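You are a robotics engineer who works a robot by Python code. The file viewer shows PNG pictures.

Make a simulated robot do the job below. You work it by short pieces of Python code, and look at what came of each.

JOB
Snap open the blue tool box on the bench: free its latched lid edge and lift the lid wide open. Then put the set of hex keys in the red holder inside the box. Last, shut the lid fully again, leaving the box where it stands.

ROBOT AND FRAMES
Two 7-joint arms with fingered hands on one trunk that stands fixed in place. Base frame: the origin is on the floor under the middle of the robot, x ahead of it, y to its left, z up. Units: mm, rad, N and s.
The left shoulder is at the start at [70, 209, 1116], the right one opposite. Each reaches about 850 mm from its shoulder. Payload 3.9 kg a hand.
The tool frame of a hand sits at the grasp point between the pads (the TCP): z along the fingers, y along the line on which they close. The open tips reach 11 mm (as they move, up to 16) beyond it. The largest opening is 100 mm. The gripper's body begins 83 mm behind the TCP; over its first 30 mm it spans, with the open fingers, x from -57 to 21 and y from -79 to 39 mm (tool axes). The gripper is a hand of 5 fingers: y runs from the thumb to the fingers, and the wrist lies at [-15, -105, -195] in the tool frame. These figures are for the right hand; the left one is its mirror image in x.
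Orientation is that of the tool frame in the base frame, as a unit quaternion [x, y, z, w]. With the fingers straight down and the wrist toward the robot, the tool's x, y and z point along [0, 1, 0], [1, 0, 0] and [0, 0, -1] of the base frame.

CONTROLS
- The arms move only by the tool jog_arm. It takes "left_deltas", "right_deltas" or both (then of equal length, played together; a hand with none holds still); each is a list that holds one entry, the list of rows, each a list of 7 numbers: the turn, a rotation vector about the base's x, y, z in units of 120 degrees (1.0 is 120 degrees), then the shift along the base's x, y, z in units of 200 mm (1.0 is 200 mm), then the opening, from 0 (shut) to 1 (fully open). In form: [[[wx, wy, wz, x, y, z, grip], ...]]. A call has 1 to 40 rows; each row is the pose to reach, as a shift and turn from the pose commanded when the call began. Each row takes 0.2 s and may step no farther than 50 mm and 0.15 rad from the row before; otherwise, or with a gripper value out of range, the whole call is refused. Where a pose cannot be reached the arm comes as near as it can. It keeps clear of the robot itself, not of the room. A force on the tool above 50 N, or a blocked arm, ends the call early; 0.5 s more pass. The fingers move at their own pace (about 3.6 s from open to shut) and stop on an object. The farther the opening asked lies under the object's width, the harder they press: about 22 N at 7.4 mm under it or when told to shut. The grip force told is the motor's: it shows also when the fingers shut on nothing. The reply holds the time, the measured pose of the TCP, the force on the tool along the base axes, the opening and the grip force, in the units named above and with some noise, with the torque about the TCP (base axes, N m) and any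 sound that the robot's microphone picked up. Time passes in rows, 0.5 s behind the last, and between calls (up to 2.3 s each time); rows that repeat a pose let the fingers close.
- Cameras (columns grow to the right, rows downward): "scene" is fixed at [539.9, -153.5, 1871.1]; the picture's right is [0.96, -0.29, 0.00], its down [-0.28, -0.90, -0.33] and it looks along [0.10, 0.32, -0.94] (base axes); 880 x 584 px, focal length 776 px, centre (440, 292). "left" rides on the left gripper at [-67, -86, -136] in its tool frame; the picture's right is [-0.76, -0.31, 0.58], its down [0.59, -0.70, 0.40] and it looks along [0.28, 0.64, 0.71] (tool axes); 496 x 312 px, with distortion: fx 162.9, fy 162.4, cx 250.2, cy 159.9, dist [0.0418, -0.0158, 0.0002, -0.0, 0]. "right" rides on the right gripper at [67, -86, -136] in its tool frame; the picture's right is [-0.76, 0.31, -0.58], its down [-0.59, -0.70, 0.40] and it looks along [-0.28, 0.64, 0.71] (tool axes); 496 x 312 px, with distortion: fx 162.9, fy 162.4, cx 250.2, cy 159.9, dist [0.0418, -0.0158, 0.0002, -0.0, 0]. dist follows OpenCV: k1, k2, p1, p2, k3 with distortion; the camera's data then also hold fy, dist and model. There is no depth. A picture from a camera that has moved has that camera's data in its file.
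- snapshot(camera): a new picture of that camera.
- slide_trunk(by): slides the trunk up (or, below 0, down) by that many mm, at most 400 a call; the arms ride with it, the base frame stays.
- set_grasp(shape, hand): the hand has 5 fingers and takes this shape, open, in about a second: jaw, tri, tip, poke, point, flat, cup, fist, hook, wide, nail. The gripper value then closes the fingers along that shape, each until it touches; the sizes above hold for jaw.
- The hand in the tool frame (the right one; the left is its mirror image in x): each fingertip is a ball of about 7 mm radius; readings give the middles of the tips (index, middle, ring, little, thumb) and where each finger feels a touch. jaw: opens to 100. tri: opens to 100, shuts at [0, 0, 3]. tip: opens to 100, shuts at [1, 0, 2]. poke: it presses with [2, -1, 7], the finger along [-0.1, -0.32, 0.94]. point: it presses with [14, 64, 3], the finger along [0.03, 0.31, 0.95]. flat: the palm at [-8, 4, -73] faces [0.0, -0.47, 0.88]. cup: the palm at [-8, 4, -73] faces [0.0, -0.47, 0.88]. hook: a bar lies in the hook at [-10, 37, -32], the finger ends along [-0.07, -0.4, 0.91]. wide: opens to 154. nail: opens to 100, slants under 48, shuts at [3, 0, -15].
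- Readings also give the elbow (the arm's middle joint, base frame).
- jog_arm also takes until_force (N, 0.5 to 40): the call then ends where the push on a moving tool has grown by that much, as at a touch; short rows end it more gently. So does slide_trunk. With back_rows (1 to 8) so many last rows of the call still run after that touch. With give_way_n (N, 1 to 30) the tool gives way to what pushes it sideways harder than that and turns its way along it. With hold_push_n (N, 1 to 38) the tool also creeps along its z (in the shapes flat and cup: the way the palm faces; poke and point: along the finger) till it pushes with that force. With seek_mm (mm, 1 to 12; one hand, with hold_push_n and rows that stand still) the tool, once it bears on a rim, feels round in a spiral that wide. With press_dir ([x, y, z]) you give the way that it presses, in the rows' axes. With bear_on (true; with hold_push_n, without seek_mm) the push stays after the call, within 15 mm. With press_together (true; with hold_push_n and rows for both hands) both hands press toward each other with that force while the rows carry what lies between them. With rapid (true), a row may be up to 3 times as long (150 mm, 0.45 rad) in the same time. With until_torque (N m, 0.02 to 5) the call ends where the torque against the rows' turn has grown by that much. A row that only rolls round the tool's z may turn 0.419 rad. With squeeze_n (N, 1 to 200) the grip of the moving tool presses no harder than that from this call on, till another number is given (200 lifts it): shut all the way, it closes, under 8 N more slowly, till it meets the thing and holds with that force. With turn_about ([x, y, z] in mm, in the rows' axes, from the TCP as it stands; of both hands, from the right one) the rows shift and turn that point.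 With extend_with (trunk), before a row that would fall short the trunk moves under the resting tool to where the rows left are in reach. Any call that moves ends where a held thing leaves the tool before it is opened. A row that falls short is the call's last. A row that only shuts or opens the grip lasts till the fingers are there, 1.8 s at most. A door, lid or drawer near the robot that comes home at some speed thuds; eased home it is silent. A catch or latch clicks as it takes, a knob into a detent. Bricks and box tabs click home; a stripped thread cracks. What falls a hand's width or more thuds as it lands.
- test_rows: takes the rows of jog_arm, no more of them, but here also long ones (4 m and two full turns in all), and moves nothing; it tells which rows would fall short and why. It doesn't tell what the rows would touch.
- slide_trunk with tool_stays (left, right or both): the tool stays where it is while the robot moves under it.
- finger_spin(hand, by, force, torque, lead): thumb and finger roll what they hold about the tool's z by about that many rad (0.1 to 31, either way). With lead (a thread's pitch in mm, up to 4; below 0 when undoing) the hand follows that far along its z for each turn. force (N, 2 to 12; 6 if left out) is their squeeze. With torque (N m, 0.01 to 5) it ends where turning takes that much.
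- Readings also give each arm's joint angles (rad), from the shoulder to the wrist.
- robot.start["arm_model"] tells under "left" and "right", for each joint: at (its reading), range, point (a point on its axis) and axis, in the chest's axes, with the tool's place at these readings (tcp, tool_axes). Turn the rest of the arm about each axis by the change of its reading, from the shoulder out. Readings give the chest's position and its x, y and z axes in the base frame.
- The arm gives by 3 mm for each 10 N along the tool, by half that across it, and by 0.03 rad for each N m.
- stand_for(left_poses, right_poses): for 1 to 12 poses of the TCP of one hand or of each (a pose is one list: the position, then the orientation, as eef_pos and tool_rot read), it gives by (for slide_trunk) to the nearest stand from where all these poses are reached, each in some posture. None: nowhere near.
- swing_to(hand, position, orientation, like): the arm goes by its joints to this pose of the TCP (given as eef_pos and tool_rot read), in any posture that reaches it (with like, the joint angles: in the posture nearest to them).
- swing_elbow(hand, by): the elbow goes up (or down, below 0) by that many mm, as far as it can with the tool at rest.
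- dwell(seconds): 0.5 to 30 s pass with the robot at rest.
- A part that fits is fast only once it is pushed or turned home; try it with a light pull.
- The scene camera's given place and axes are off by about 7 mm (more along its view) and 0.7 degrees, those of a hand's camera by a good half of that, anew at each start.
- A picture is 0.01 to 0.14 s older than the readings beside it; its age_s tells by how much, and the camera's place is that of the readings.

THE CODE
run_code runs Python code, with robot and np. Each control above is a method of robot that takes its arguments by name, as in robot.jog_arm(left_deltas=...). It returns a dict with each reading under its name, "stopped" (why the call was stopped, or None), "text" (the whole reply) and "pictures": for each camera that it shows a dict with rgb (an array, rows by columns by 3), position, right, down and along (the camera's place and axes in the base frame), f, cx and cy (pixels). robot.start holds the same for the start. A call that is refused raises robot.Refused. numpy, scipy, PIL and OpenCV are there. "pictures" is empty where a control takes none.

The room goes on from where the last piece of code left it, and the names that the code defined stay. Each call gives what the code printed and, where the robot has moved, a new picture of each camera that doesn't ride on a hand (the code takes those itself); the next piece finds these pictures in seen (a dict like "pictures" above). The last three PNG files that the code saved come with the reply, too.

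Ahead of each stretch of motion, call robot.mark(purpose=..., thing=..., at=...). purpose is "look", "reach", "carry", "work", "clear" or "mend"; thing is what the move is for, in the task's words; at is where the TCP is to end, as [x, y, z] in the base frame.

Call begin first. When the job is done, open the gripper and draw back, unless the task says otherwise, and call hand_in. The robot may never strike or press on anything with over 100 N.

Request:
begin()

```text
The code runs in /workdir/runs/start0.
clock: 0.0
left_eef_pos: [524.9, 297.2, 1273.2]
left_tool_rot: [0.685, 0.729, 0.0, 0.0]
left_contact_force: [1.0, -0.8, 0.0]
left_moment: [0.01, -0.01, -0.03]
left_width: 99.8
left_finger_force: 0.0
left_shape: jaw
left_fingertips: [[-5.8, 55.2, 0.6], [11.4, 56.8, 3.7], [27.9, 57.7, -0.3], [43.0, 53.5, -21.0], [0.3, -58.0, 3.3]]
left_joint angles: [2.96, 0.805, 0.682, 1.461, -0.583, -1.642, 0.923]
left_elbow: [131.3, 403.8, 1322.3]
right_eef_pos: [415.7, -120.0, 1272.7]
right_tool_rot: [0.685, 0.729, 0.0, 0.0]
right_contact_force: [0.2, 0.6, 0.4]
right_moment: [-0.03, -0.01, 0.02]
right_width: 99.8
right_finger_force: 0.1
right_shape: jaw
right_fingertips: [[6.0, 54.9, -0.7], [-11.3, 56.7, 4.2], [-28.1, 57.6, 0.4], [-42.8, 53.5, -21.4], [0.8, -57.6, 2.9]]
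right_joint angles: [2.697, 0.833, 1.386, 1.822, 1.286, 1.995, -2.875]
right_elbow: [170.0, -403.0, 1307.8]
trunk travel left (down, up): [-758.0, 82.0]
chest position: [-0.6, -0.4, 1116.1]
chest axes: [[1.0, 0.0, 0.0], [0.0, 1.0, 0.0], [0.0, 0.0, 1.0]]
at 0 s; pictures: scene
```

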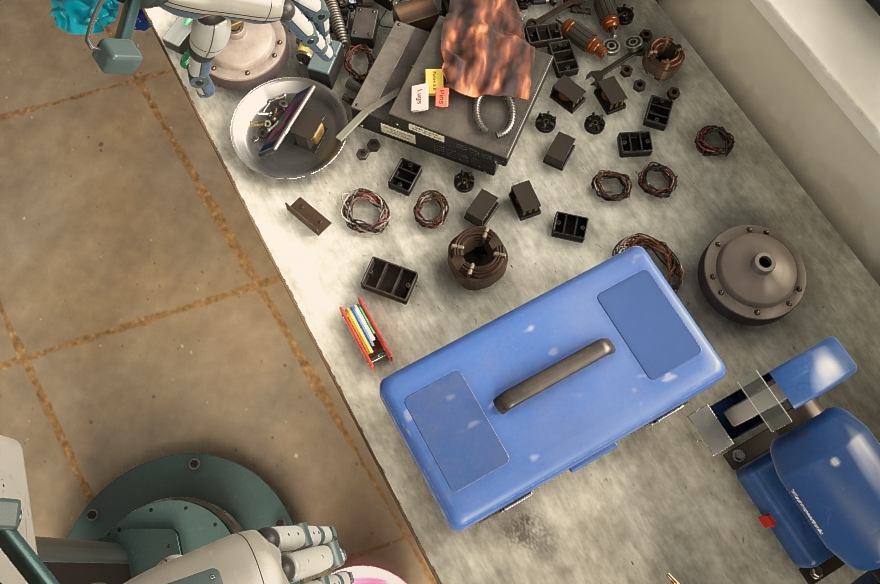

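```python
from PIL import Image
import json
print(robot.start.keys())
print(robot.start['arm_model'])
P={}
for c in ['scene','left','right']:
    r=robot.snapshot(camera=c)
    p=r['pictures'][c]; P[c]=p
    print(c,{k:v for k,v in p.items() if k!='rgb'})
Image.fromarray(P['scene']['rgb']).crop((320,220,760,560)).resize((1540,1190),Image.LANCZOS).save('a.png')
for c in ['left','right']:
    Image.fromarray(P[c]['rgb']).resize((1240,780),Image.LANCZOS).save(c+'.png')
```

```text
dict_keys(['stopped', 'text', 'clock', 'left_eef_pos', 'left_tool_rot', 'left_contact_force', 'left_moment', 'left_width', 'left_finger_force', 'left_shape', 'left_fingertips', 'left_joint angles', 'left_elbow', 'right_eef_pos', 'right_tool_rot', 'right_contact_force', 'right_moment', 'right_width', 'right_finger_force', 'right_shape', 'right_fingertips', 'right_joint angles', 'right_elbow', 'trunk travel left (down, up)', 'chest position', 'chest axes', 'pictures', 'arm_model'])
{'left': {'at': [2.96008, 0.80442, 0.6819, 1.46154, -0.58224, -1.64201, 0.92345], 'range': [[-1.15192, 2.96706], [-0.40143, 2.56563], [-2.56563, 2.56563], [0.03491, 2.51327], [-2.86234, 2.86234], [-2.86234, 2.86234], [-3.00197, 3.00197]], 'point': [[70.0, 139.5, 0.0], [70.0, 208.7, 0.0], [80.8, 271.0, 59.0], [131.2, 403.3, 205.6], [224.2, 387.6, 265.6], [419.9, 306.1, 352.4], [452.9, 308.2, 308.5]], 'axis': [[0.0, -1.0, 0.0], [-0.9836, 0.0, 0.1805], [-0.1252, -0.7204, -0.6822], [0.5189, 0.5385, -0.6639], [-0.8542, 0.356, -0.3789], [-0.818, -0.5751, -0.0164], [-0.6007, -0.0381, 0.7986]], 'slides': [False, False, False, False, False, False, False], 'tcp': [525.8, 297.8, 157.5], 'tool_axes': [[-0.0632, 0.998, 0.0001], [0.998, 0.0632, 0.0001], [0.0001, 0.0001, -1.0]]}, 'right': {'at': [2.69636, 0.83339, 1.38544, 1.82212, 1.28596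, 1.99543, -2.87491], 'range': [[-1.15192, 2.96706], [-0.40143, 2.56563], [-2.56563, 2.56563], [0.03491, 2.51327], [-2.86234, 2.86234], [-2.86234, 2.86234], [-3.00197, 3.00197]], 'point': [[70.0, -139.5, 0.0], [70.0, -208.7, 0.0], [95.0, -272.7, 52.5], [167.6, -402.4, 192.0], [221.8, -330.0, 257.7], [311.8, -141.2, 351.2], [344.8, -139.1, 307.3]], 'axis': [[0.0, -1.0, 0.0], [0.9025, 0.0, -0.4306], [0.2895, -0.7402, 0.6068], [-0.8283, 0.124, 0.5464], [0.3926, 0.8241, 0.4082], [0.0658, 0.8413, -0.5365], [0.6005, 0.0382, -0.7987]], 'slides': [False, False, False, False, False, False, False], 'tcp': [415.8, -119.5, 156.2], 'tool_axes': [[-0.0631, 0.998, 0.0003], [0.998, 0.0631, -0.0001], [-0.0001, 0.0003, -1.0]]}}
scene {'position': array([ 539.9, -153.5, 1871.1]), 'right': array([ 0.9564, -0.2922,  0.    ]), 'down': array([-0.2755, -0.9016, -0.3334]), 'along': array([ 0.0974,  0.3189, -0.9428]), 'f': 775.5, 'cx': 440.0, 'cy': 292.0, 'age_s': 0.066}
left {'position': array([ 444.3,  225.2, 1409.2]), 'right': array([-0.2591, -0.7744, -0.5772]), 'down': array([-0.7387,  0.5439, -0.398 ]), 'along': array([ 0.6221,  0.3232, -0.713 ]), 'f': 162.9, 'cx': 250.2, 'cy': 159.9, 'fy': 162.4, 'dist': array([ 0.0418, -0.0158,  0.0002, -0.    ,  0.    ]), 'model': 'radial', 'age_s': 0.02}
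right {'position': array([ 327. ,  -57.1, 1409.4]), 'right': array([ 0.3536, -0.7366,  0.5766]), 'down': array([-0.6647, -0.6316, -0.399 ]), 'along': array([ 0.6581, -0.2422, -0.7129]), 'f': 162.9, 'cx': 250.2, 'cy': 159.9, 'fy': 162.4, 'dist': array([ 0.0418, -0.0158,  0.0002, -0.    ,  0.    ]), 'model': 'radial', 'age_s': 0.049}
at 0 s; pictures: a.png, left.png, right.png
```

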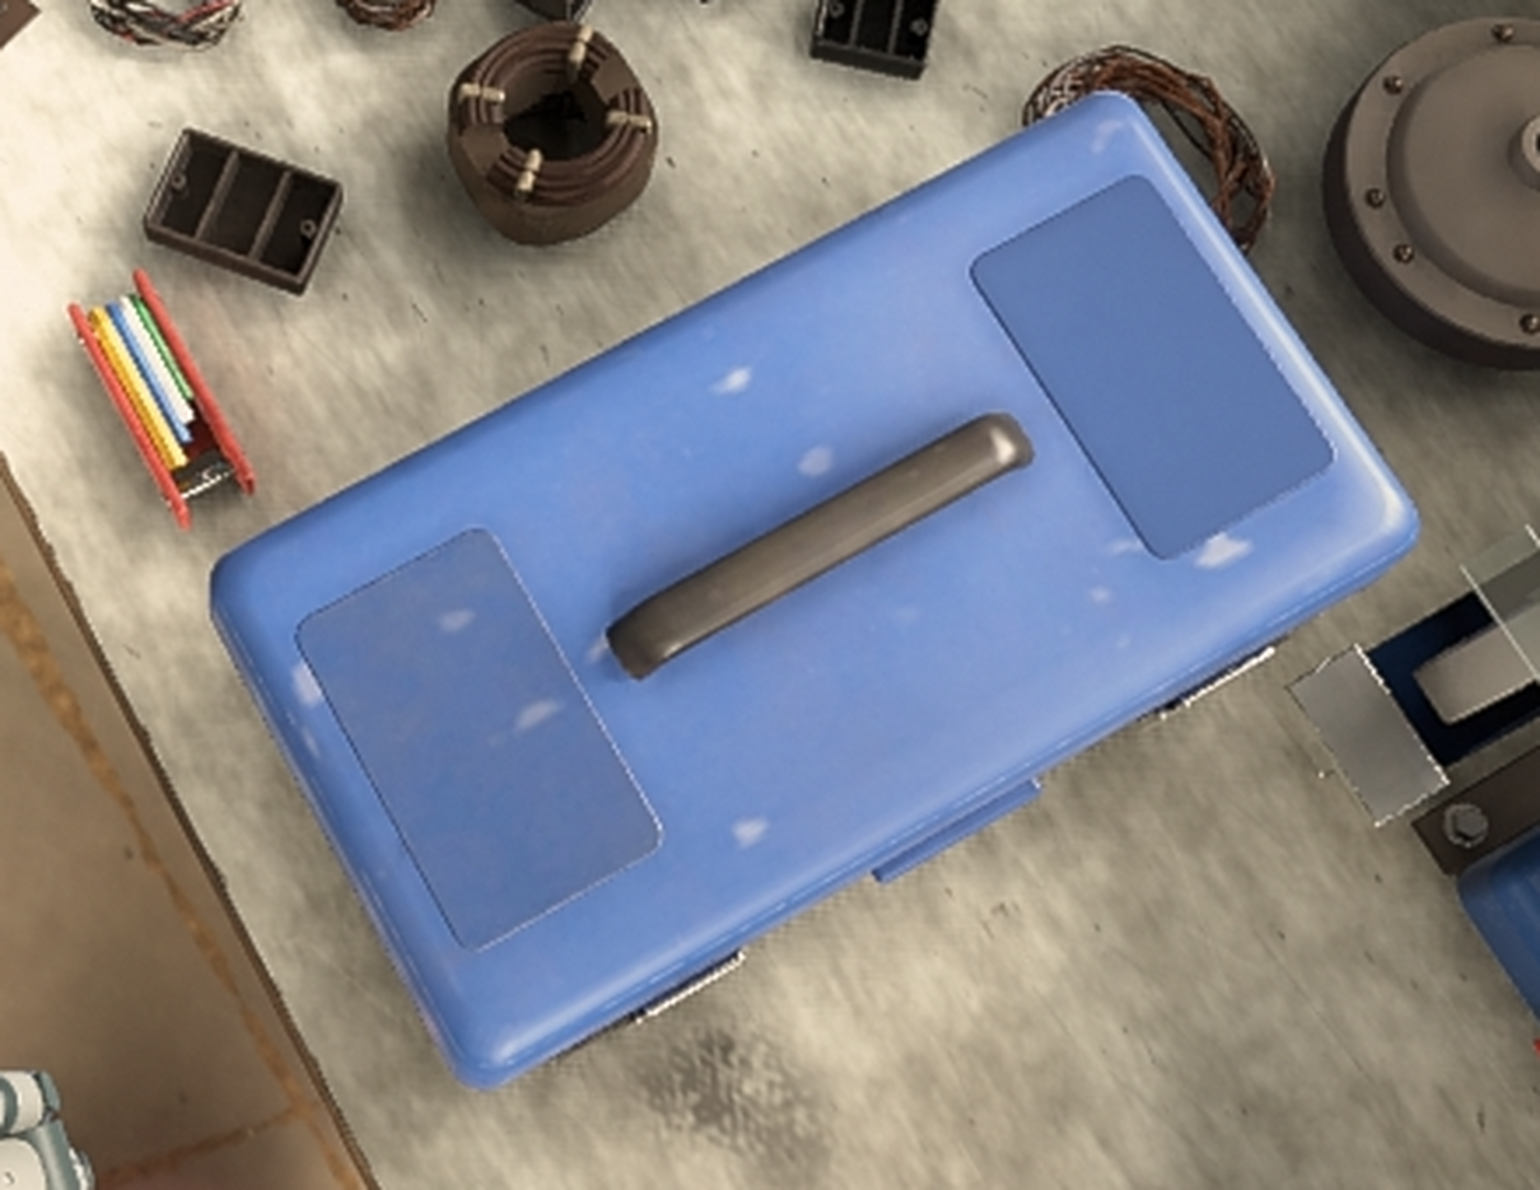

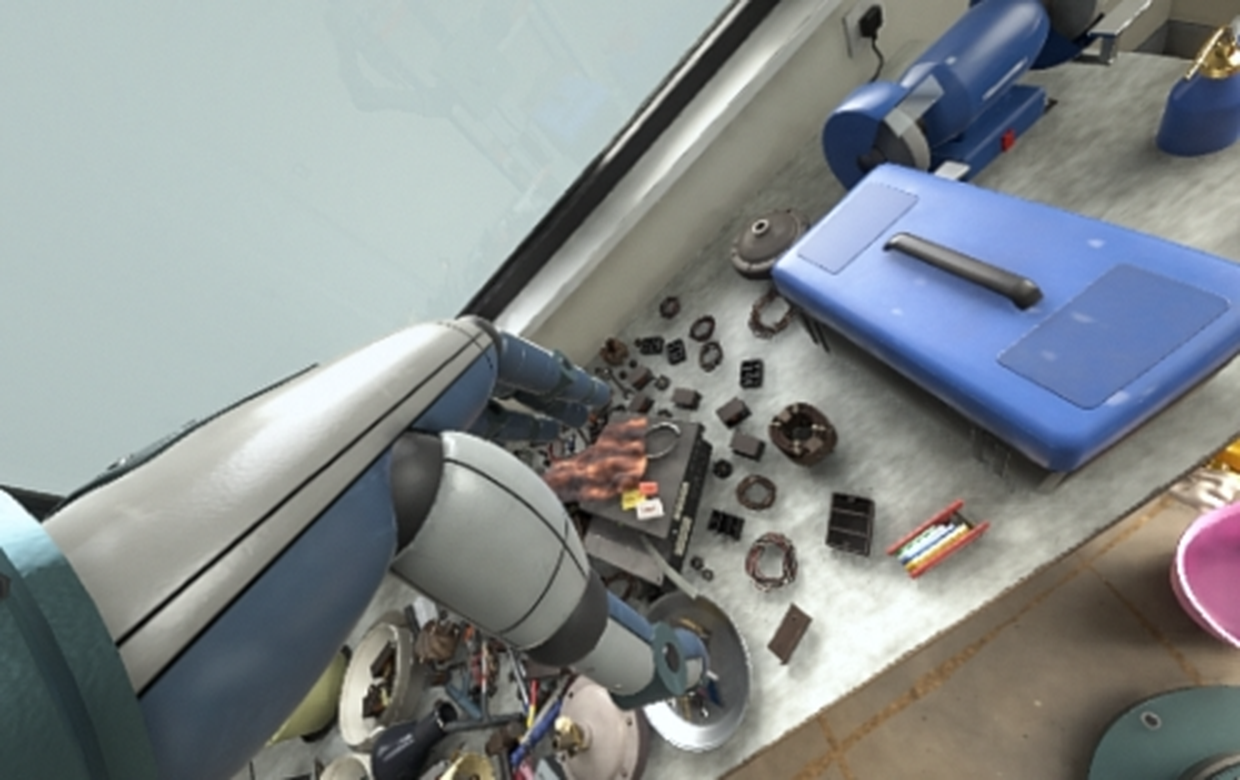

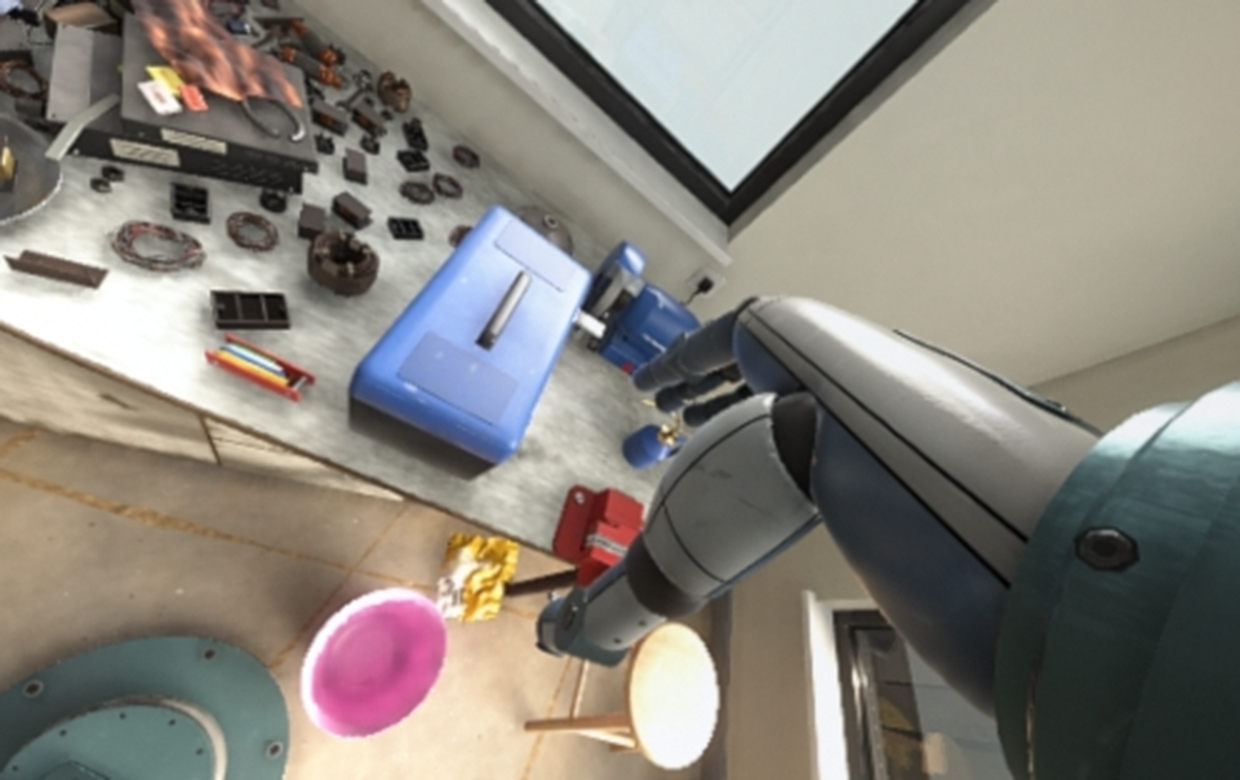

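```python
import cv2
from scipy.spatial.transform import Rotation as R
from PIL import ImageDraw
def ray(p,u,v):
    if 'dist' in p:
        K=np.array([[p['f'],0,p['cx']],[0,p['fy'],p['cy']],[0,0,1]])
        x,y=cv2.undistortPointsIter(np.array([[[u,v]]],float),K,np.array(p['dist']),None,None,(3,100,1e-9))[0,0]
    else: x,y=(u-p['cx'])/p['f'],(v-p['cy'])/p['f']
    d=x*p['right']+y*p['down']+p['along']
    return np.array(p['position']),d/np.linalg.norm(d)
def proj(p,X):
    X=np.atleast_2d(np.array(X,float))-p['position']
    c=np.stack([X@p['right'],X@p['down'],X@p['along']],1)
    if 'dist' in p:
        K=np.array([[p['f'],0,p['cx']],[0,p['fy'],p['cy']],[0,0,1]])
        return cv2.projectPoints(c,np.zeros(3),np.zeros(3),K,np.array(p['dist']))[0][:,0]
    return np.stack([p['cx']+p['f']*c[:,0]/c[:,2],p['cy']+p['f']*c[:,1]/c[:,2]],1)
def onz(p,u,v,z):
    o,d=ray(p,u,v); return o+d*(z-o[2])/d[2]
def tri(obs):
    A=np.zeros((3,3));b=np.zeros(3);L=[]
    for p,u,v in obs:
        o,d=ray(p,u,v);M=np.eye(3)-np.outer(d,d);A+=M;b+=M@o;L.append((o,M))
    X=np.linalg.solve(A,b)
    return X.round(1),[round(float(np.linalg.norm(M@(X-o))),1) for o,M in L]
def crop(p,box,s,name,step=10,pts=None,gam=1.0):
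    a=p['rgb']
    if gam!=1: a=(255*(a/255.)**gam).astype(np.uint8)
    im=Image.fromarray(a).crop(box).resize((int((box[2]-box[0])*s),int((box[3]-box[1])*s)),Image.BICUBIC)
    d=ImageDraw.Draw(im)
    for u in range((box[0]//step+1)*step,box[2],step):
        x=(u-box[0]+.5)*s; d.line([x,0,x,8],fill='yellow'); d.text((x+2,8),str(u),fill='red')
    for v in range((box[1]//step+1)*step,box[3],step):
        y=(v-box[1]+.5)*s; d.line([0,y,8,y],fill='yellow'); d.text((10,y-4),str(v),fill='red')
    if pts is not None:
        for u,v in proj(p,pts):
            x=(u-box[0]+.5)*s;y=(v-box[1]+.5)*s; d.ellipse([x-2,y-2,x+2,y+2],fill='lime')
    im.save(name)
crop(P['left'],(300,50,496,250),7,'l.png')
crop(P['right'],(70,70,270,210),7,'r.png')
```

```text
at 0 s; pictures: l.png, r.png
```

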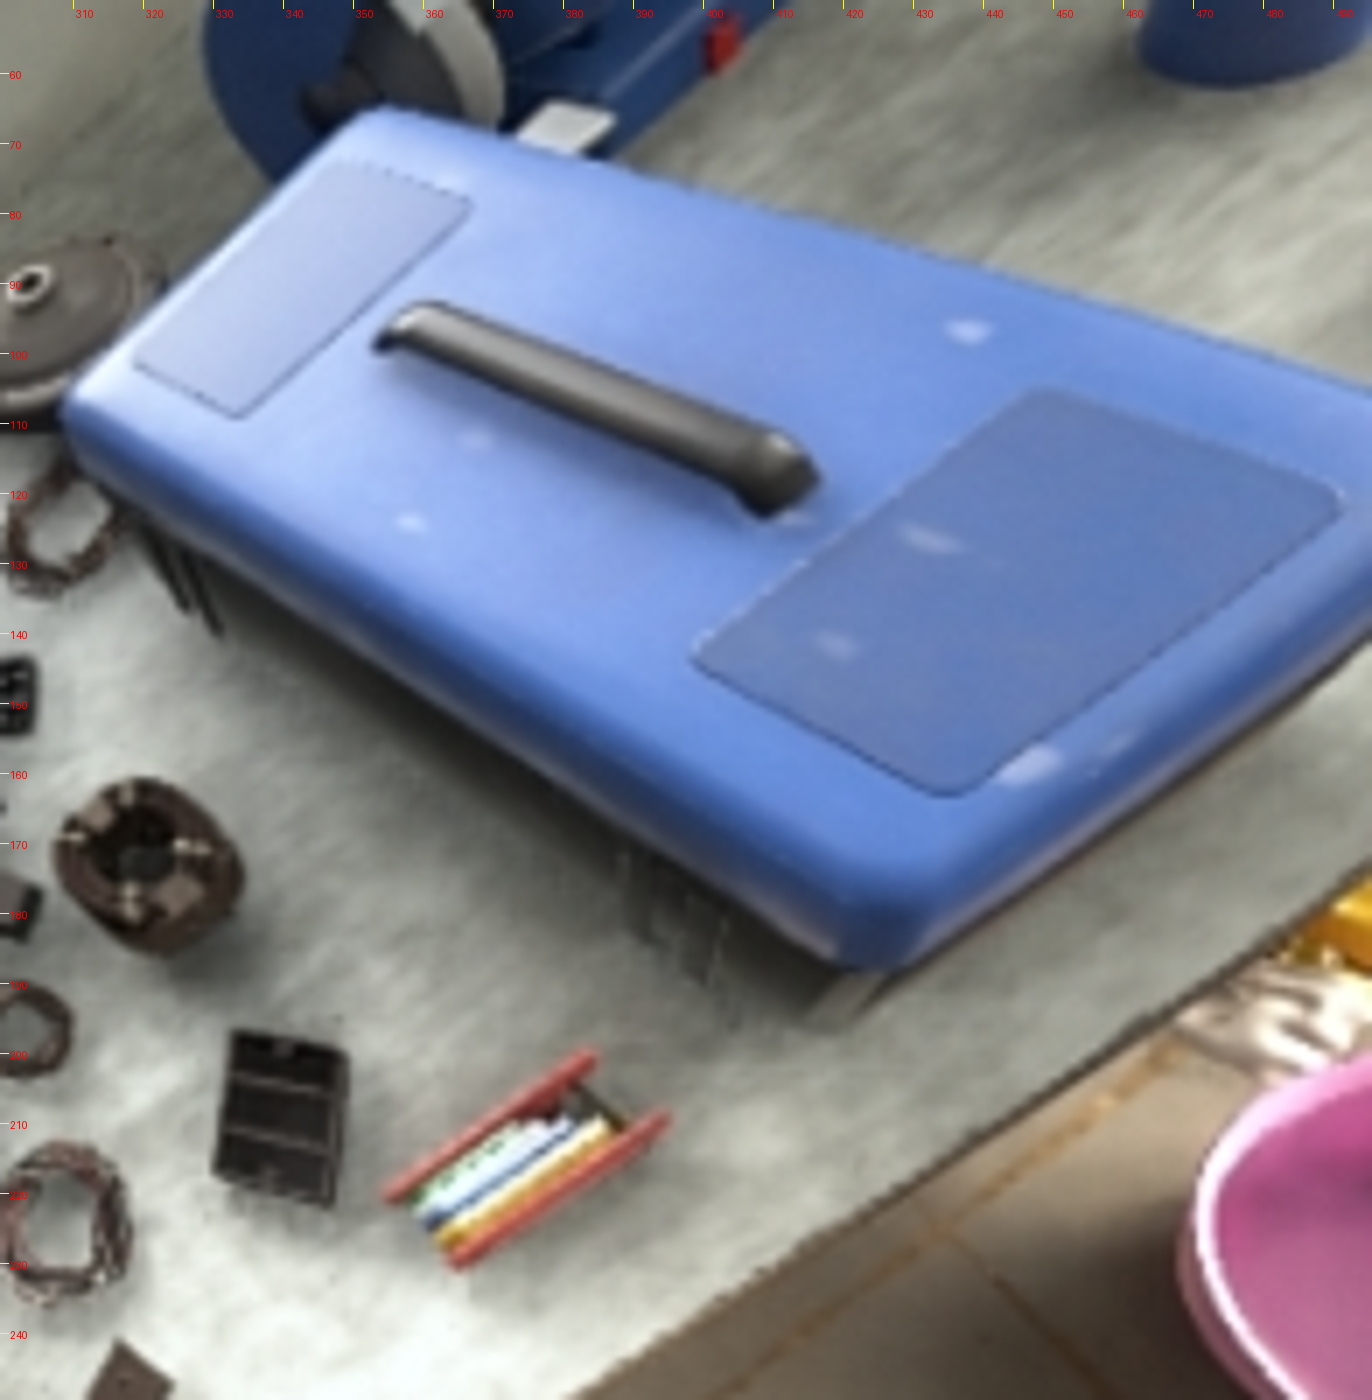

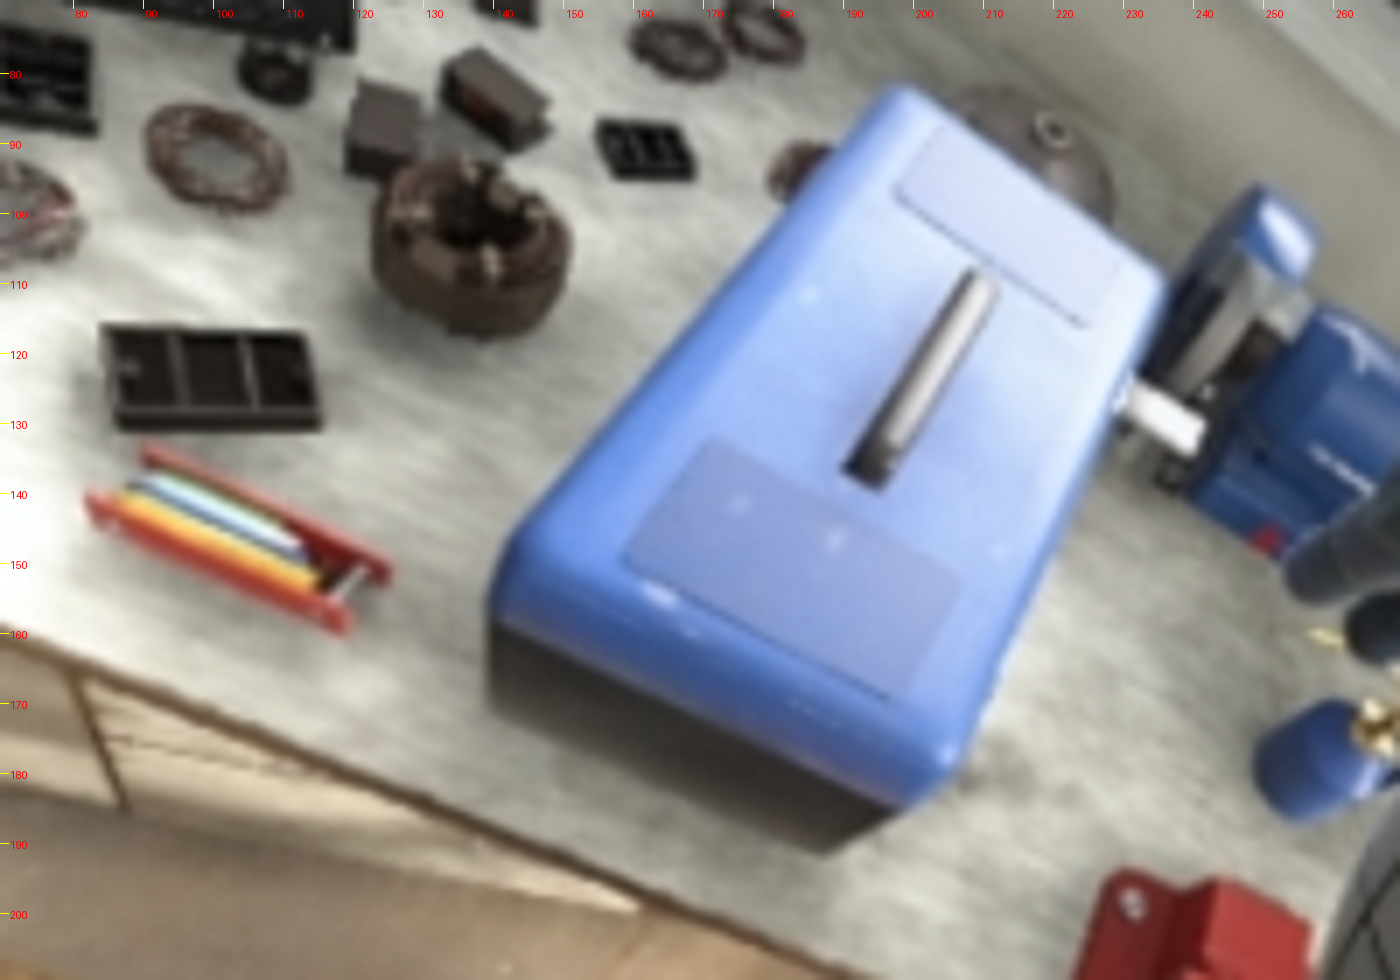

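```python
S,L,Rr=P['scene'],P['left'],P['right']
s=lambda x,y:(S,320+x/3.5-.5,220+y/3.5-.5)
l=lambda x,y:(L,300+x/7-.5,50+y/7-.5)
r_=lambda x,y:(Rr,70+x/7-.5,70+y/7-.5)
F={
'chip1':[s(735,380),l(411,522),r_(809,294)],
'chip2':[s(750,831),l(968,331),r_(999,549)],
'chip3':[s(536,714),l(930,540),r_(836,540)],
'chip4':[s(456,620),l(836,645),r_(741,502)],
'chip5':[s(306,684),l(1030,765),r_(660,596)],
'key_nl':[s(74,308),l(457,1266),r_(88,497)],
'key_fl':[s(139,272),l(387,1197),r_(145,447)],
'key_nr':[s(184,520),l(668,1118),r_(346,622)],
'key_fr':[s(251,486),l(594,1055),r_(390,570)],
'blk_a':[s(186,130),l(214,1170),r_(102,326)],
'blk_b':[s(343,183),l(233,1031),r_(305,333)],
'hub':[(S,764,262),l(30,284),r_(1052,129)],
'switch':[(S,767,521),l(722,45),r_(1267,541)],
'hand_far':[s(1005,440),l(425,315),r_(980,285)],
'hand_near':[s(655,625),l(760,455),r_(890,440)],
}
for k,v in F.items(): print(k,tri(v))
```

```text
chip1 (array([732. ,  81.7, 939.1]), [2.9, 2.7, 4.7])
chip2 (array([683.3, -69.2, 939. ]), [1.4, 2.2, 3.1])
chip3 (array([626.4, -10.7, 941.1]), [1.9, 2.6, 3.8])
chip4 (array([610.5,  28.5, 942. ]), [2.6, 3.2, 4.7])
chip5 (array([554.7,  22.6, 939.2]), [2.7, 2.8, 4.4])
key_nl (array([509.2, 231.1, 791.2]), [4.1, 4.7, 7.6])
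key_fl (array([540.2, 238.2, 791.1]), [5.0, 4.4, 7.6])
key_nr (array([529.3, 132.9, 781. ]), [4.4, 4.0, 6.3])
key_fr (array([559.5, 138.4, 784.2]), [4.4, 4.0, 5.8])
blk_a (array([577.1, 296. , 785. ]), [6.0, 4.3, 7.7])
blk_b (array([633.5, 254.1, 781.3]), [4.3, 4.3, 7.9])
hub (array([1102. ,   99.1,  844.2]), [3.6, 2.3, 5.7])
switch (array([ 976.1, -229.1,  788.4]), [2.2, 1.8, 3.9])
hand_far (array([808.8,  28.1, 951.2]), [3.6, 1.9, 2.3])
hand_near (array([673.2,   3.1, 960.3]), [2.5, 4.5, 6.3])
at 0 s; pictures: none, as the robot has not moved
```

```python
def tips(r,h):
    return np.array(r[h+'_eef_pos'])+R.from_quat(r[h+'_tool_rot']).apply(r[h+'_fingertips'])
st=robot.start
crop(S,(170,0,370,120),7,'a.png',pts=tips(st,'left'))
crop(S,(230,490,400,584),7,'b.png',pts=tips(st,'right'))
crop(S,(440,360,740,545),5,'c.png')
print(proj(S,tips(st,'left')),proj(S,tips(st,'right')))
```

```text
[[3.39335346e+02 5.66494141e+01]
 [3.35628559e+02 4.36047953e+01]
 [3.30520131e+02 2.66993985e+01]
 [3.18002654e+02 2.52316428e-01]
 [2.18677106e+02 9.01225158e+01]] [[332.2222475  536.47589706]
 [342.6744498  558.91654628]
 [350.47846922 581.3994573 ]
 [348.10941251 605.47917865]
 [186.41557748 601.15630851]]
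at 0 s; pictures: a.png, b.png, c.png
```

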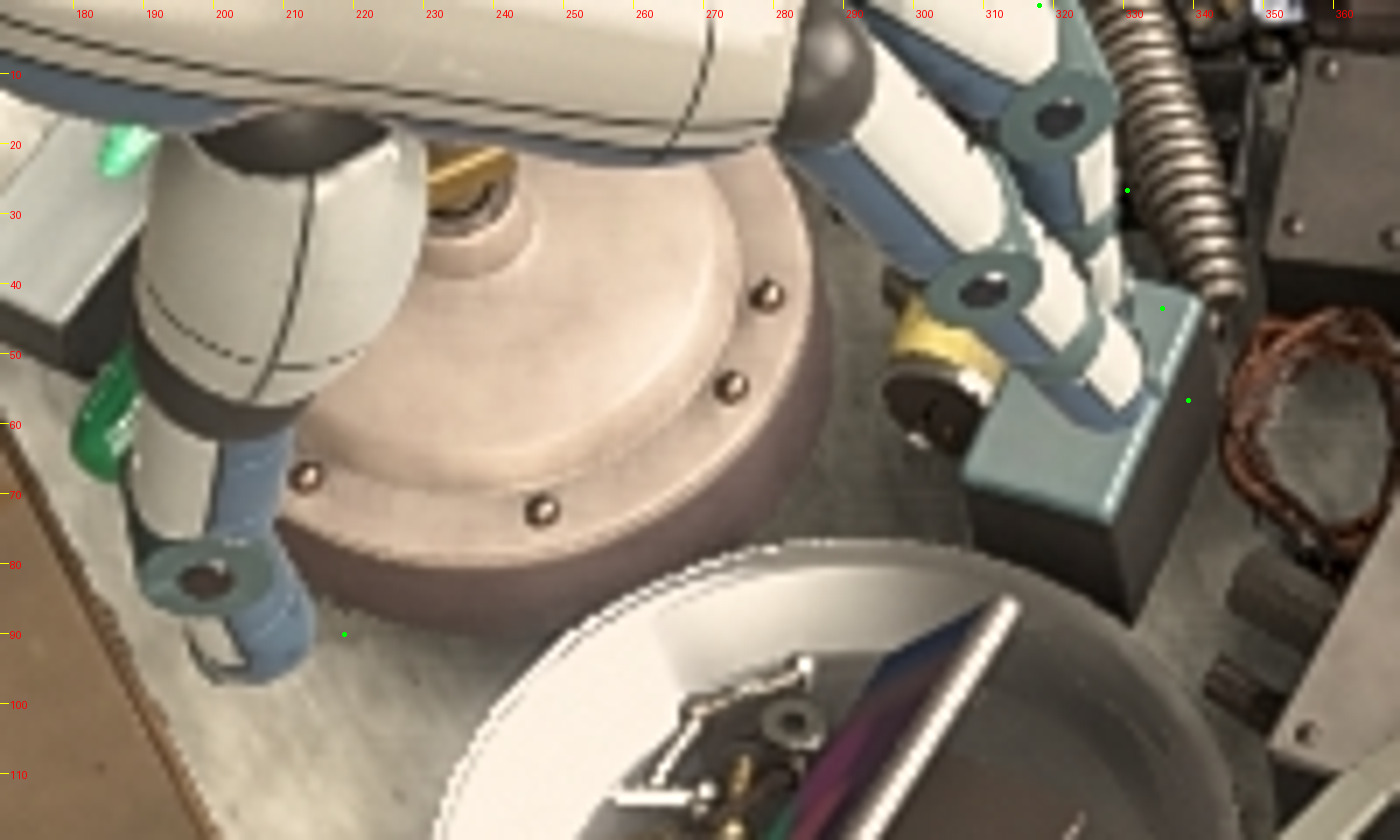

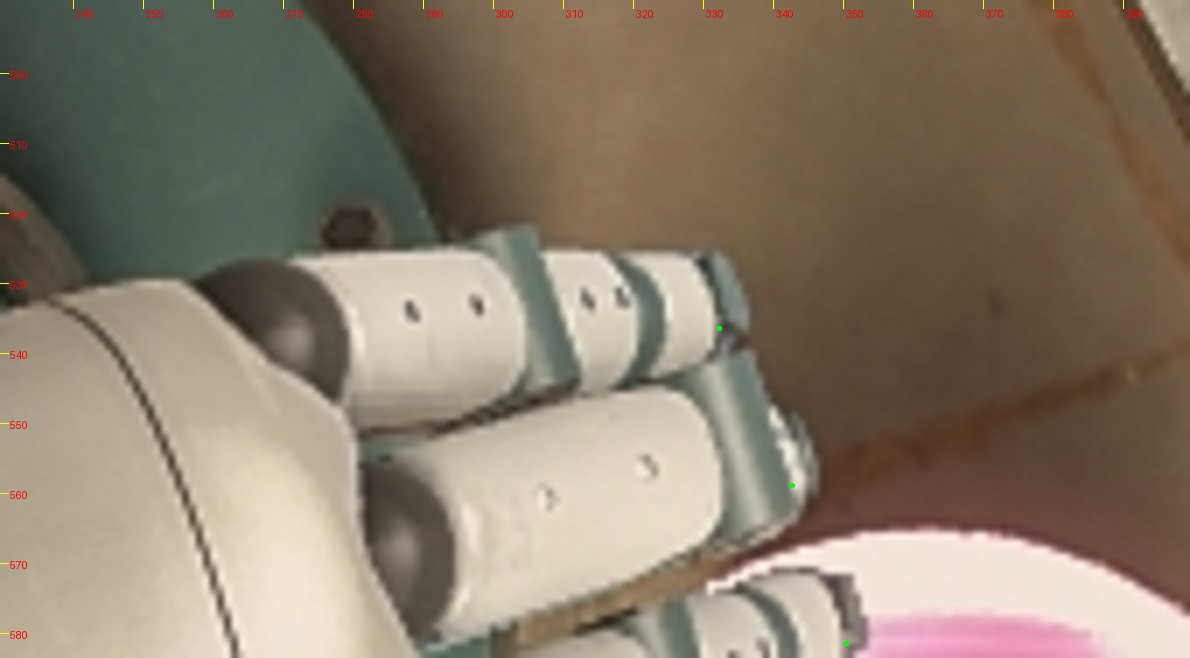

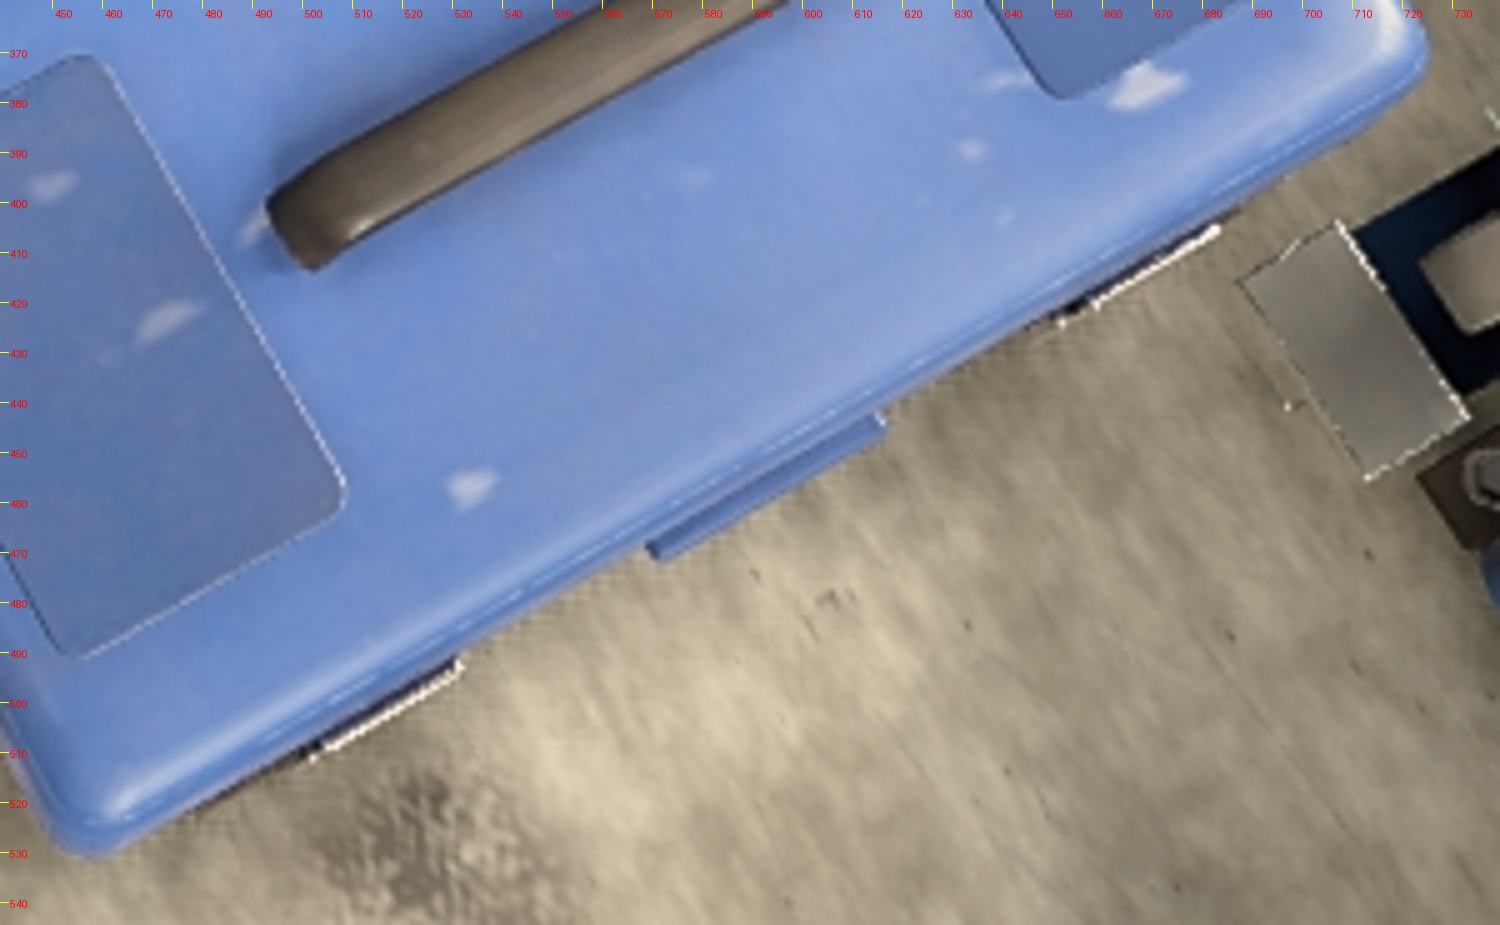

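```python
crop(L,(170,110,320,312),6,'a.png',pts=tips(st,'left'))
crop(Rr,(190,110,340,290),6,'b.png',pts=tips(st,'right'))
print(proj(L,tips(st,'left')),proj(Rr,tips(st,'right')))
crop(S,(220,0,880,330),2.4,'c.png',step=20)
```

```text
[[241.96562507 153.34319837]
 [233.29730794 161.41156981]
 [222.04107057 167.05958626]
 [202.24950635 170.45743799]
 [276.13646889 252.09766245]] [[259.45736506 154.26658525]
 [267.30587673 162.79187816]
 [278.5707117  168.58632348]
 [298.75431643 171.50323436]
 [224.6044335  252.42435083]]
at 0 s; pictures: a.png, b.png, c.png
```

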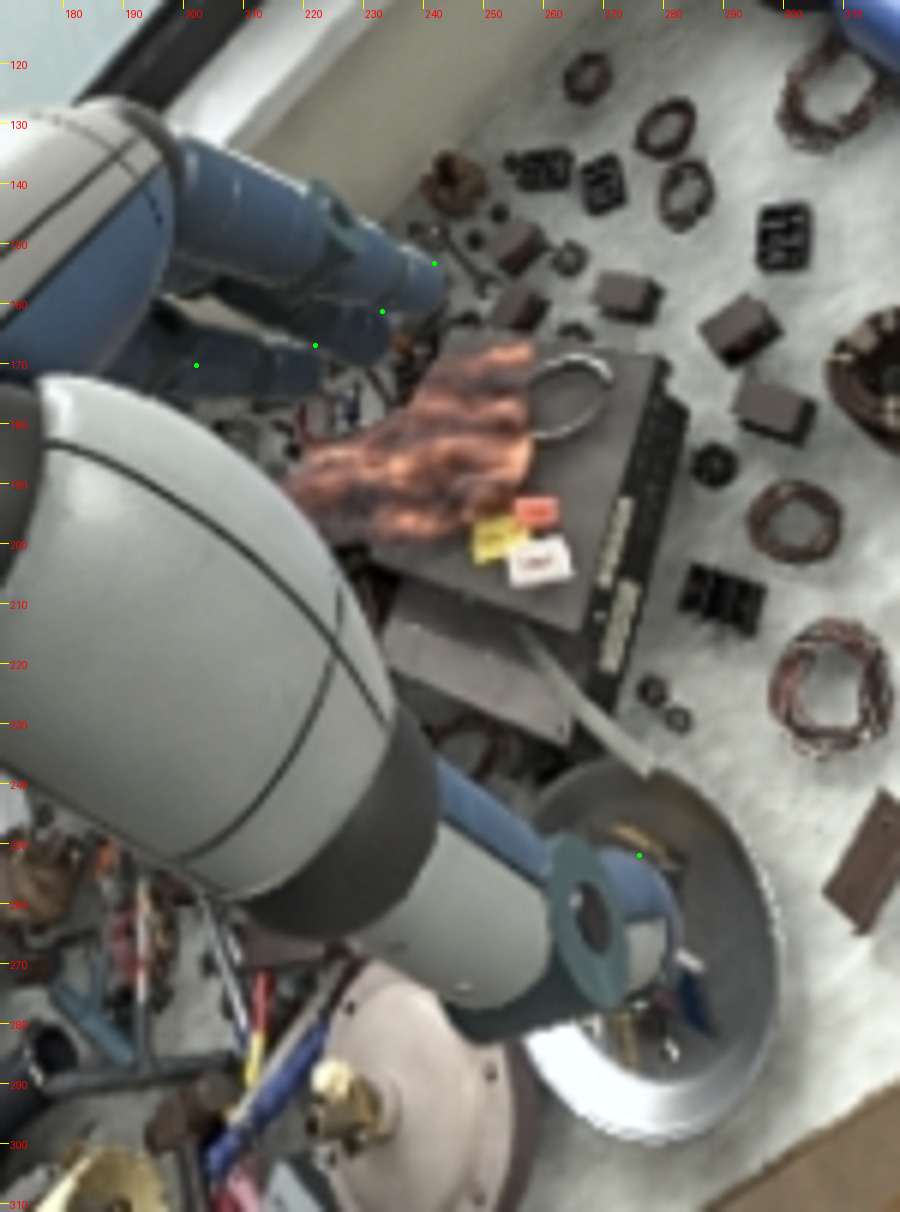

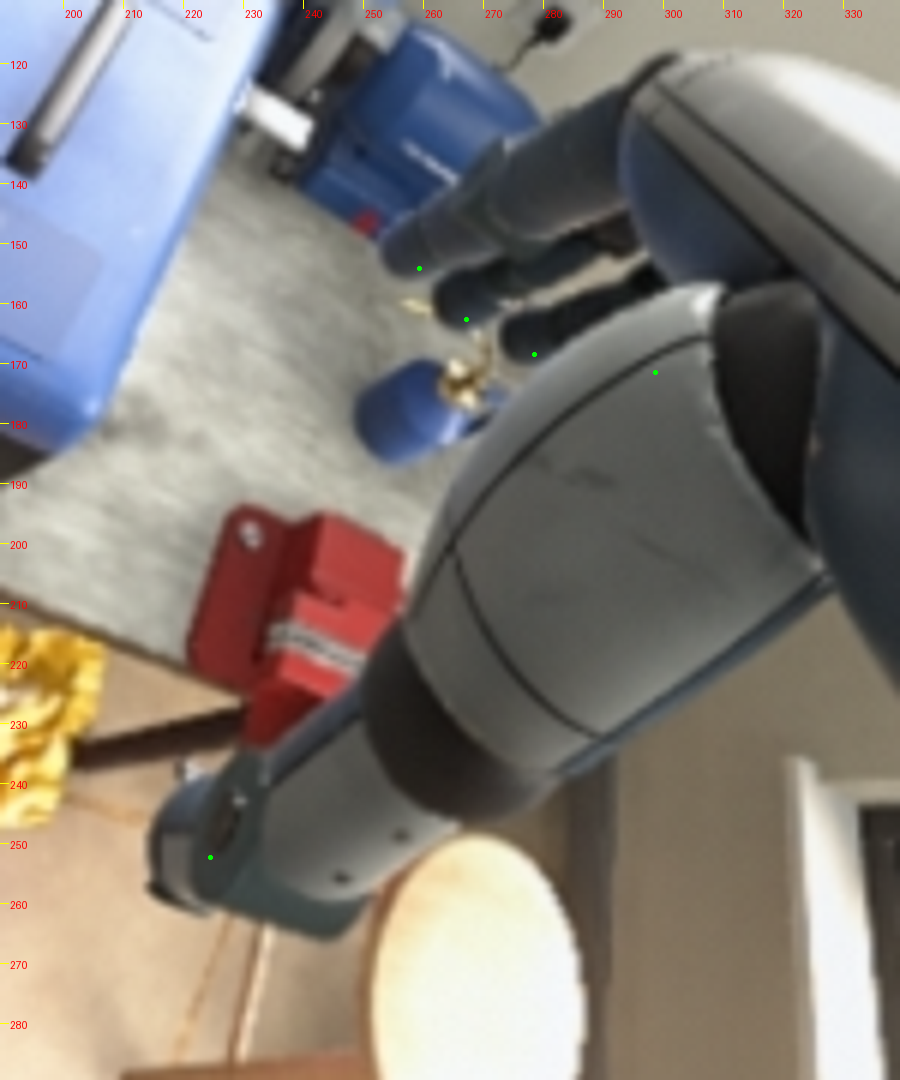

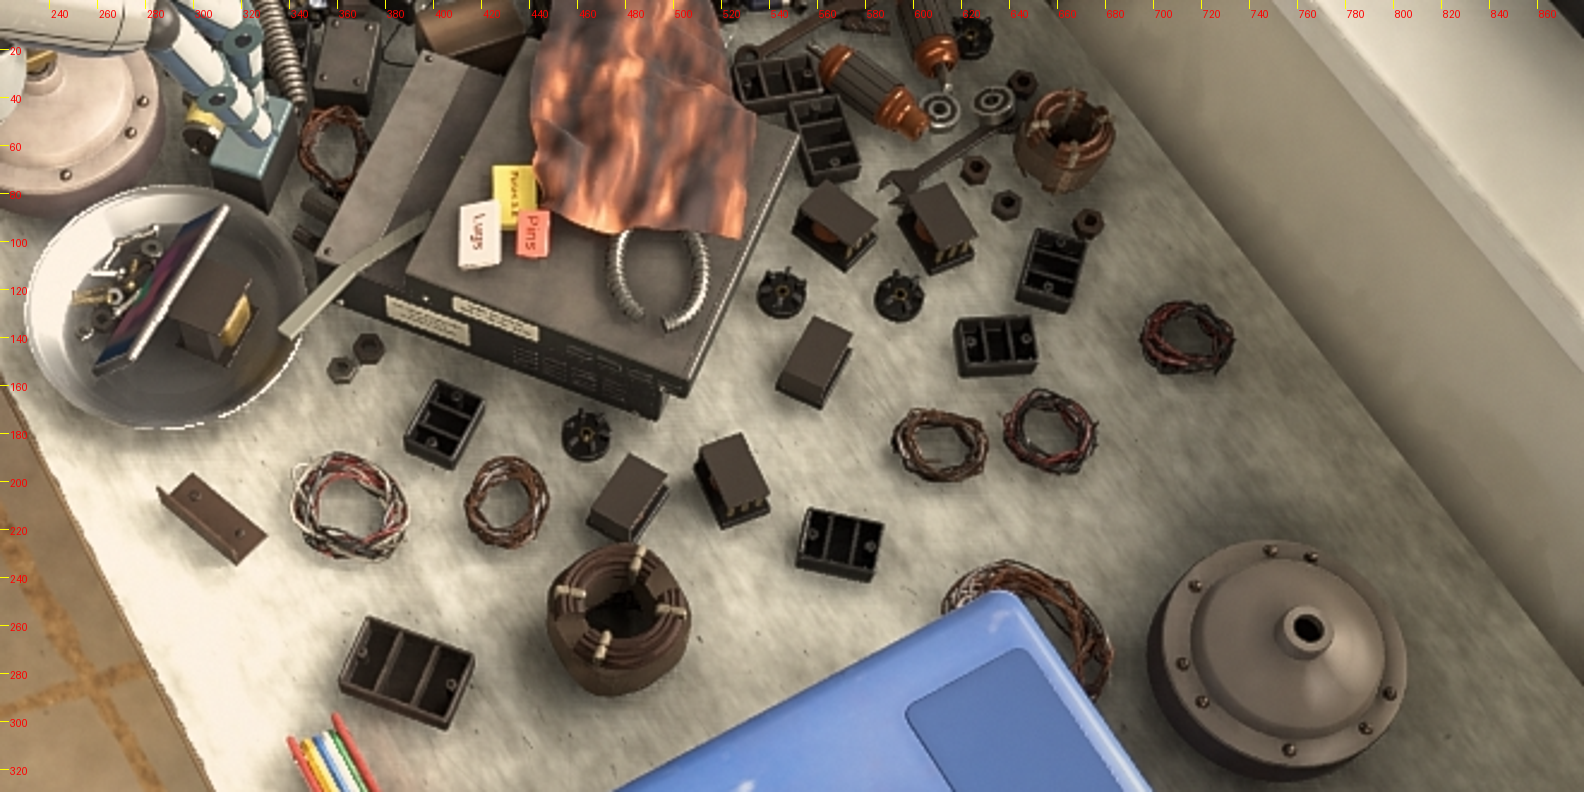

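```python
from scipy.optimize import least_squares
S['name']='scene';L['name']='left';Rr['name']='right'
def corr(p,c):
    M=np.stack([p['right'],p['down'],p['along']],1)
    M2=M@R.from_rotvec(c[3:]).as_matrix()
    q=dict(p);q['position']=p['position']+M@c[:3];q['right'],q['down'],q['along']=M2.T
    return q
s2=lambda x,y:(S,220+x/2.4-.5,y/2.4-.5)
l2=lambda x,y:(L,170+x/6-.5,110+y/6-.5)
r2=lambda x,y:(Rr,190+x/6-.5,110+y/6-.5)
r3=lambda x,y:(Rr,x/2.5-.5,y/2.5-.5)
F.pop('hand_far');F.pop('hand_near')
F.update({
'lugs':[s2(479,235),l2(539,561),r3(159,97)],
'pins':[s2(533,233),l2(536,512),r3(194,97)],
'nut1':[s2(369,348),l2(652,691),r3(113,174)],
'nut2':[s2(342,369),l2(677,719),r3(100,185)],
'ring1':[s2(506,502),l2(795,521),r_(217,158)],
'ring2':[s2(349,506),l2(831,688),r3(157,246)],
'ring3':[s2(940,445),l2(686,194),r_(678,48)],
'ring4':[s2(1187,338),l2(587,78),r3(466,156)],
'blk2':[s2(840,544),l2(784,237),r_(645,150)],
'knob':[s2(586,436),l2(714,466),r_(276,72)],
})
tl,tr=tips(st,'left'),tips(st,'right')
K=[(tl[4],(S,205.5,89.5),1.5),(tl[0],(S,326,54),1.5),(tr[0],(S,324,533),4),
 (tl[0],l2(417,288),1),(tl[1],l2(364,338),1),(tl[2],l2(297,372),1),(tl[4],l2(625,925),2),
 (tr[0],r2(410,250),1),(tr[1],r2(461,301),1),(tr[2],r2(527,336),1),(tr[4],r2(205,845),2)]
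names=['scene','left','right']
def BA(F,K):
    keys=list(F); X0=np.concatenate([tri(F[k])[0] for k in keys])
    def res(x):
        C={n:x[6*i:6*i+6] for i,n in enumerate(names)};out=[]
        out+=list(C['scene']/[5,5,8,.009,.009,.009])
        for n in names[1:]: out+=list(C[n]/[3,3,4,.005,.005,.005])
        cache={}
        def cp(p):
            if id(p) not in cache: cache[id(p)]=corr(p,C[p['name']])
            return cache[id(p)]
        for i,k in enumerate(keys):
            X=x[18+3*i:21+3*i]
            for p,u,v in F[k]: out+=list((proj(cp(p),X)[0]-[u,v])/(0.8 if p['name']=='scene' else 0.45))
        for X,(p,u,v),sg in K: out+=list((proj(cp(p),X)[0]-[u,v])/sg)
        return np.array(out)
    o=least_squares(res,np.r_[np.zeros(18),X0],x_scale='jac',loss='soft_l1')
    return {n:o.x[6*i:6*i+6] for i,n in enumerate(names)},{k:o.x[18+3*i:21+3*i].round(1) for i,k in enumerate(keys)},o
C,X,o=BA(F,K)
np.set_printoptions(suppress=True,precision=4,linewidth=150)
print(C,o.cost,len(o.fun));[print(k,v) for k,v in X.items()];print(o.fun[-22:])
Sc,Lc,Rc=corr(S,C['scene']),corr(L,C['left']),corr(Rr,C['right'])
```

```text
{'scene': array([ 0.667 ,  1.6013,  1.9765, -0.0005,  0.0119,  0.0105]), 'left': array([ 2.7231, -4.7676,  7.1047,  0.0017,  0.0017,  0.0008]), 'right': array([ 2.0604,  3.8652, -1.0056,  0.0013, -0.0025,  0.0012])} 12.985283808090426 178
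chip1 [742.   79.1 928.6]
chip2 [691.6 -73.8 928.8]
chip3 [634.3 -14.1 930.9]
chip4 [618.4  25.8 931.3]
chip5 [561.7  20.2 929.1]
key_nl [516.8 231.7 776.9]
key_fl [548.8 239.3 775.2]
key_nr [537.  132.  766.1]
key_fr [567.9 137.6 768.8]
blk_a [586.9 298.8 767.7]
blk_b [644.3 255.3 764.6]
hub [1120.2   94.7  830.3]
switch [ 989.  -238.   774.9]
lugs [726.  503.7 837.4]
pins [759.6 493.1 838.9]
nut1 [643.9 494.5 752.2]
nut2 [621.3 485.3 751.8]
ring1 [695.9 351.6 763. ]
ring2 [596.9 380.8 760.9]
ring3 [983.4 305.3 761.2]
ring4 [1175.6  331.   759.1]
blk2 [895.2 259.2 757.9]
knob [762.  384.4 758.2]
[-0.2546 -0.2655  0.2722  0.4009  0.0264  0.8405  0.1344 -0.1784  0.0976 -0.2986 -0.3605 -0.1483  0.1398  0.1152  0.3412  0.2603 -0.2605  0.3708
 -0.017   0.3264 -0.4097 -1.527 ]
at 0 s; pictures: none, as the robot has not moved
```

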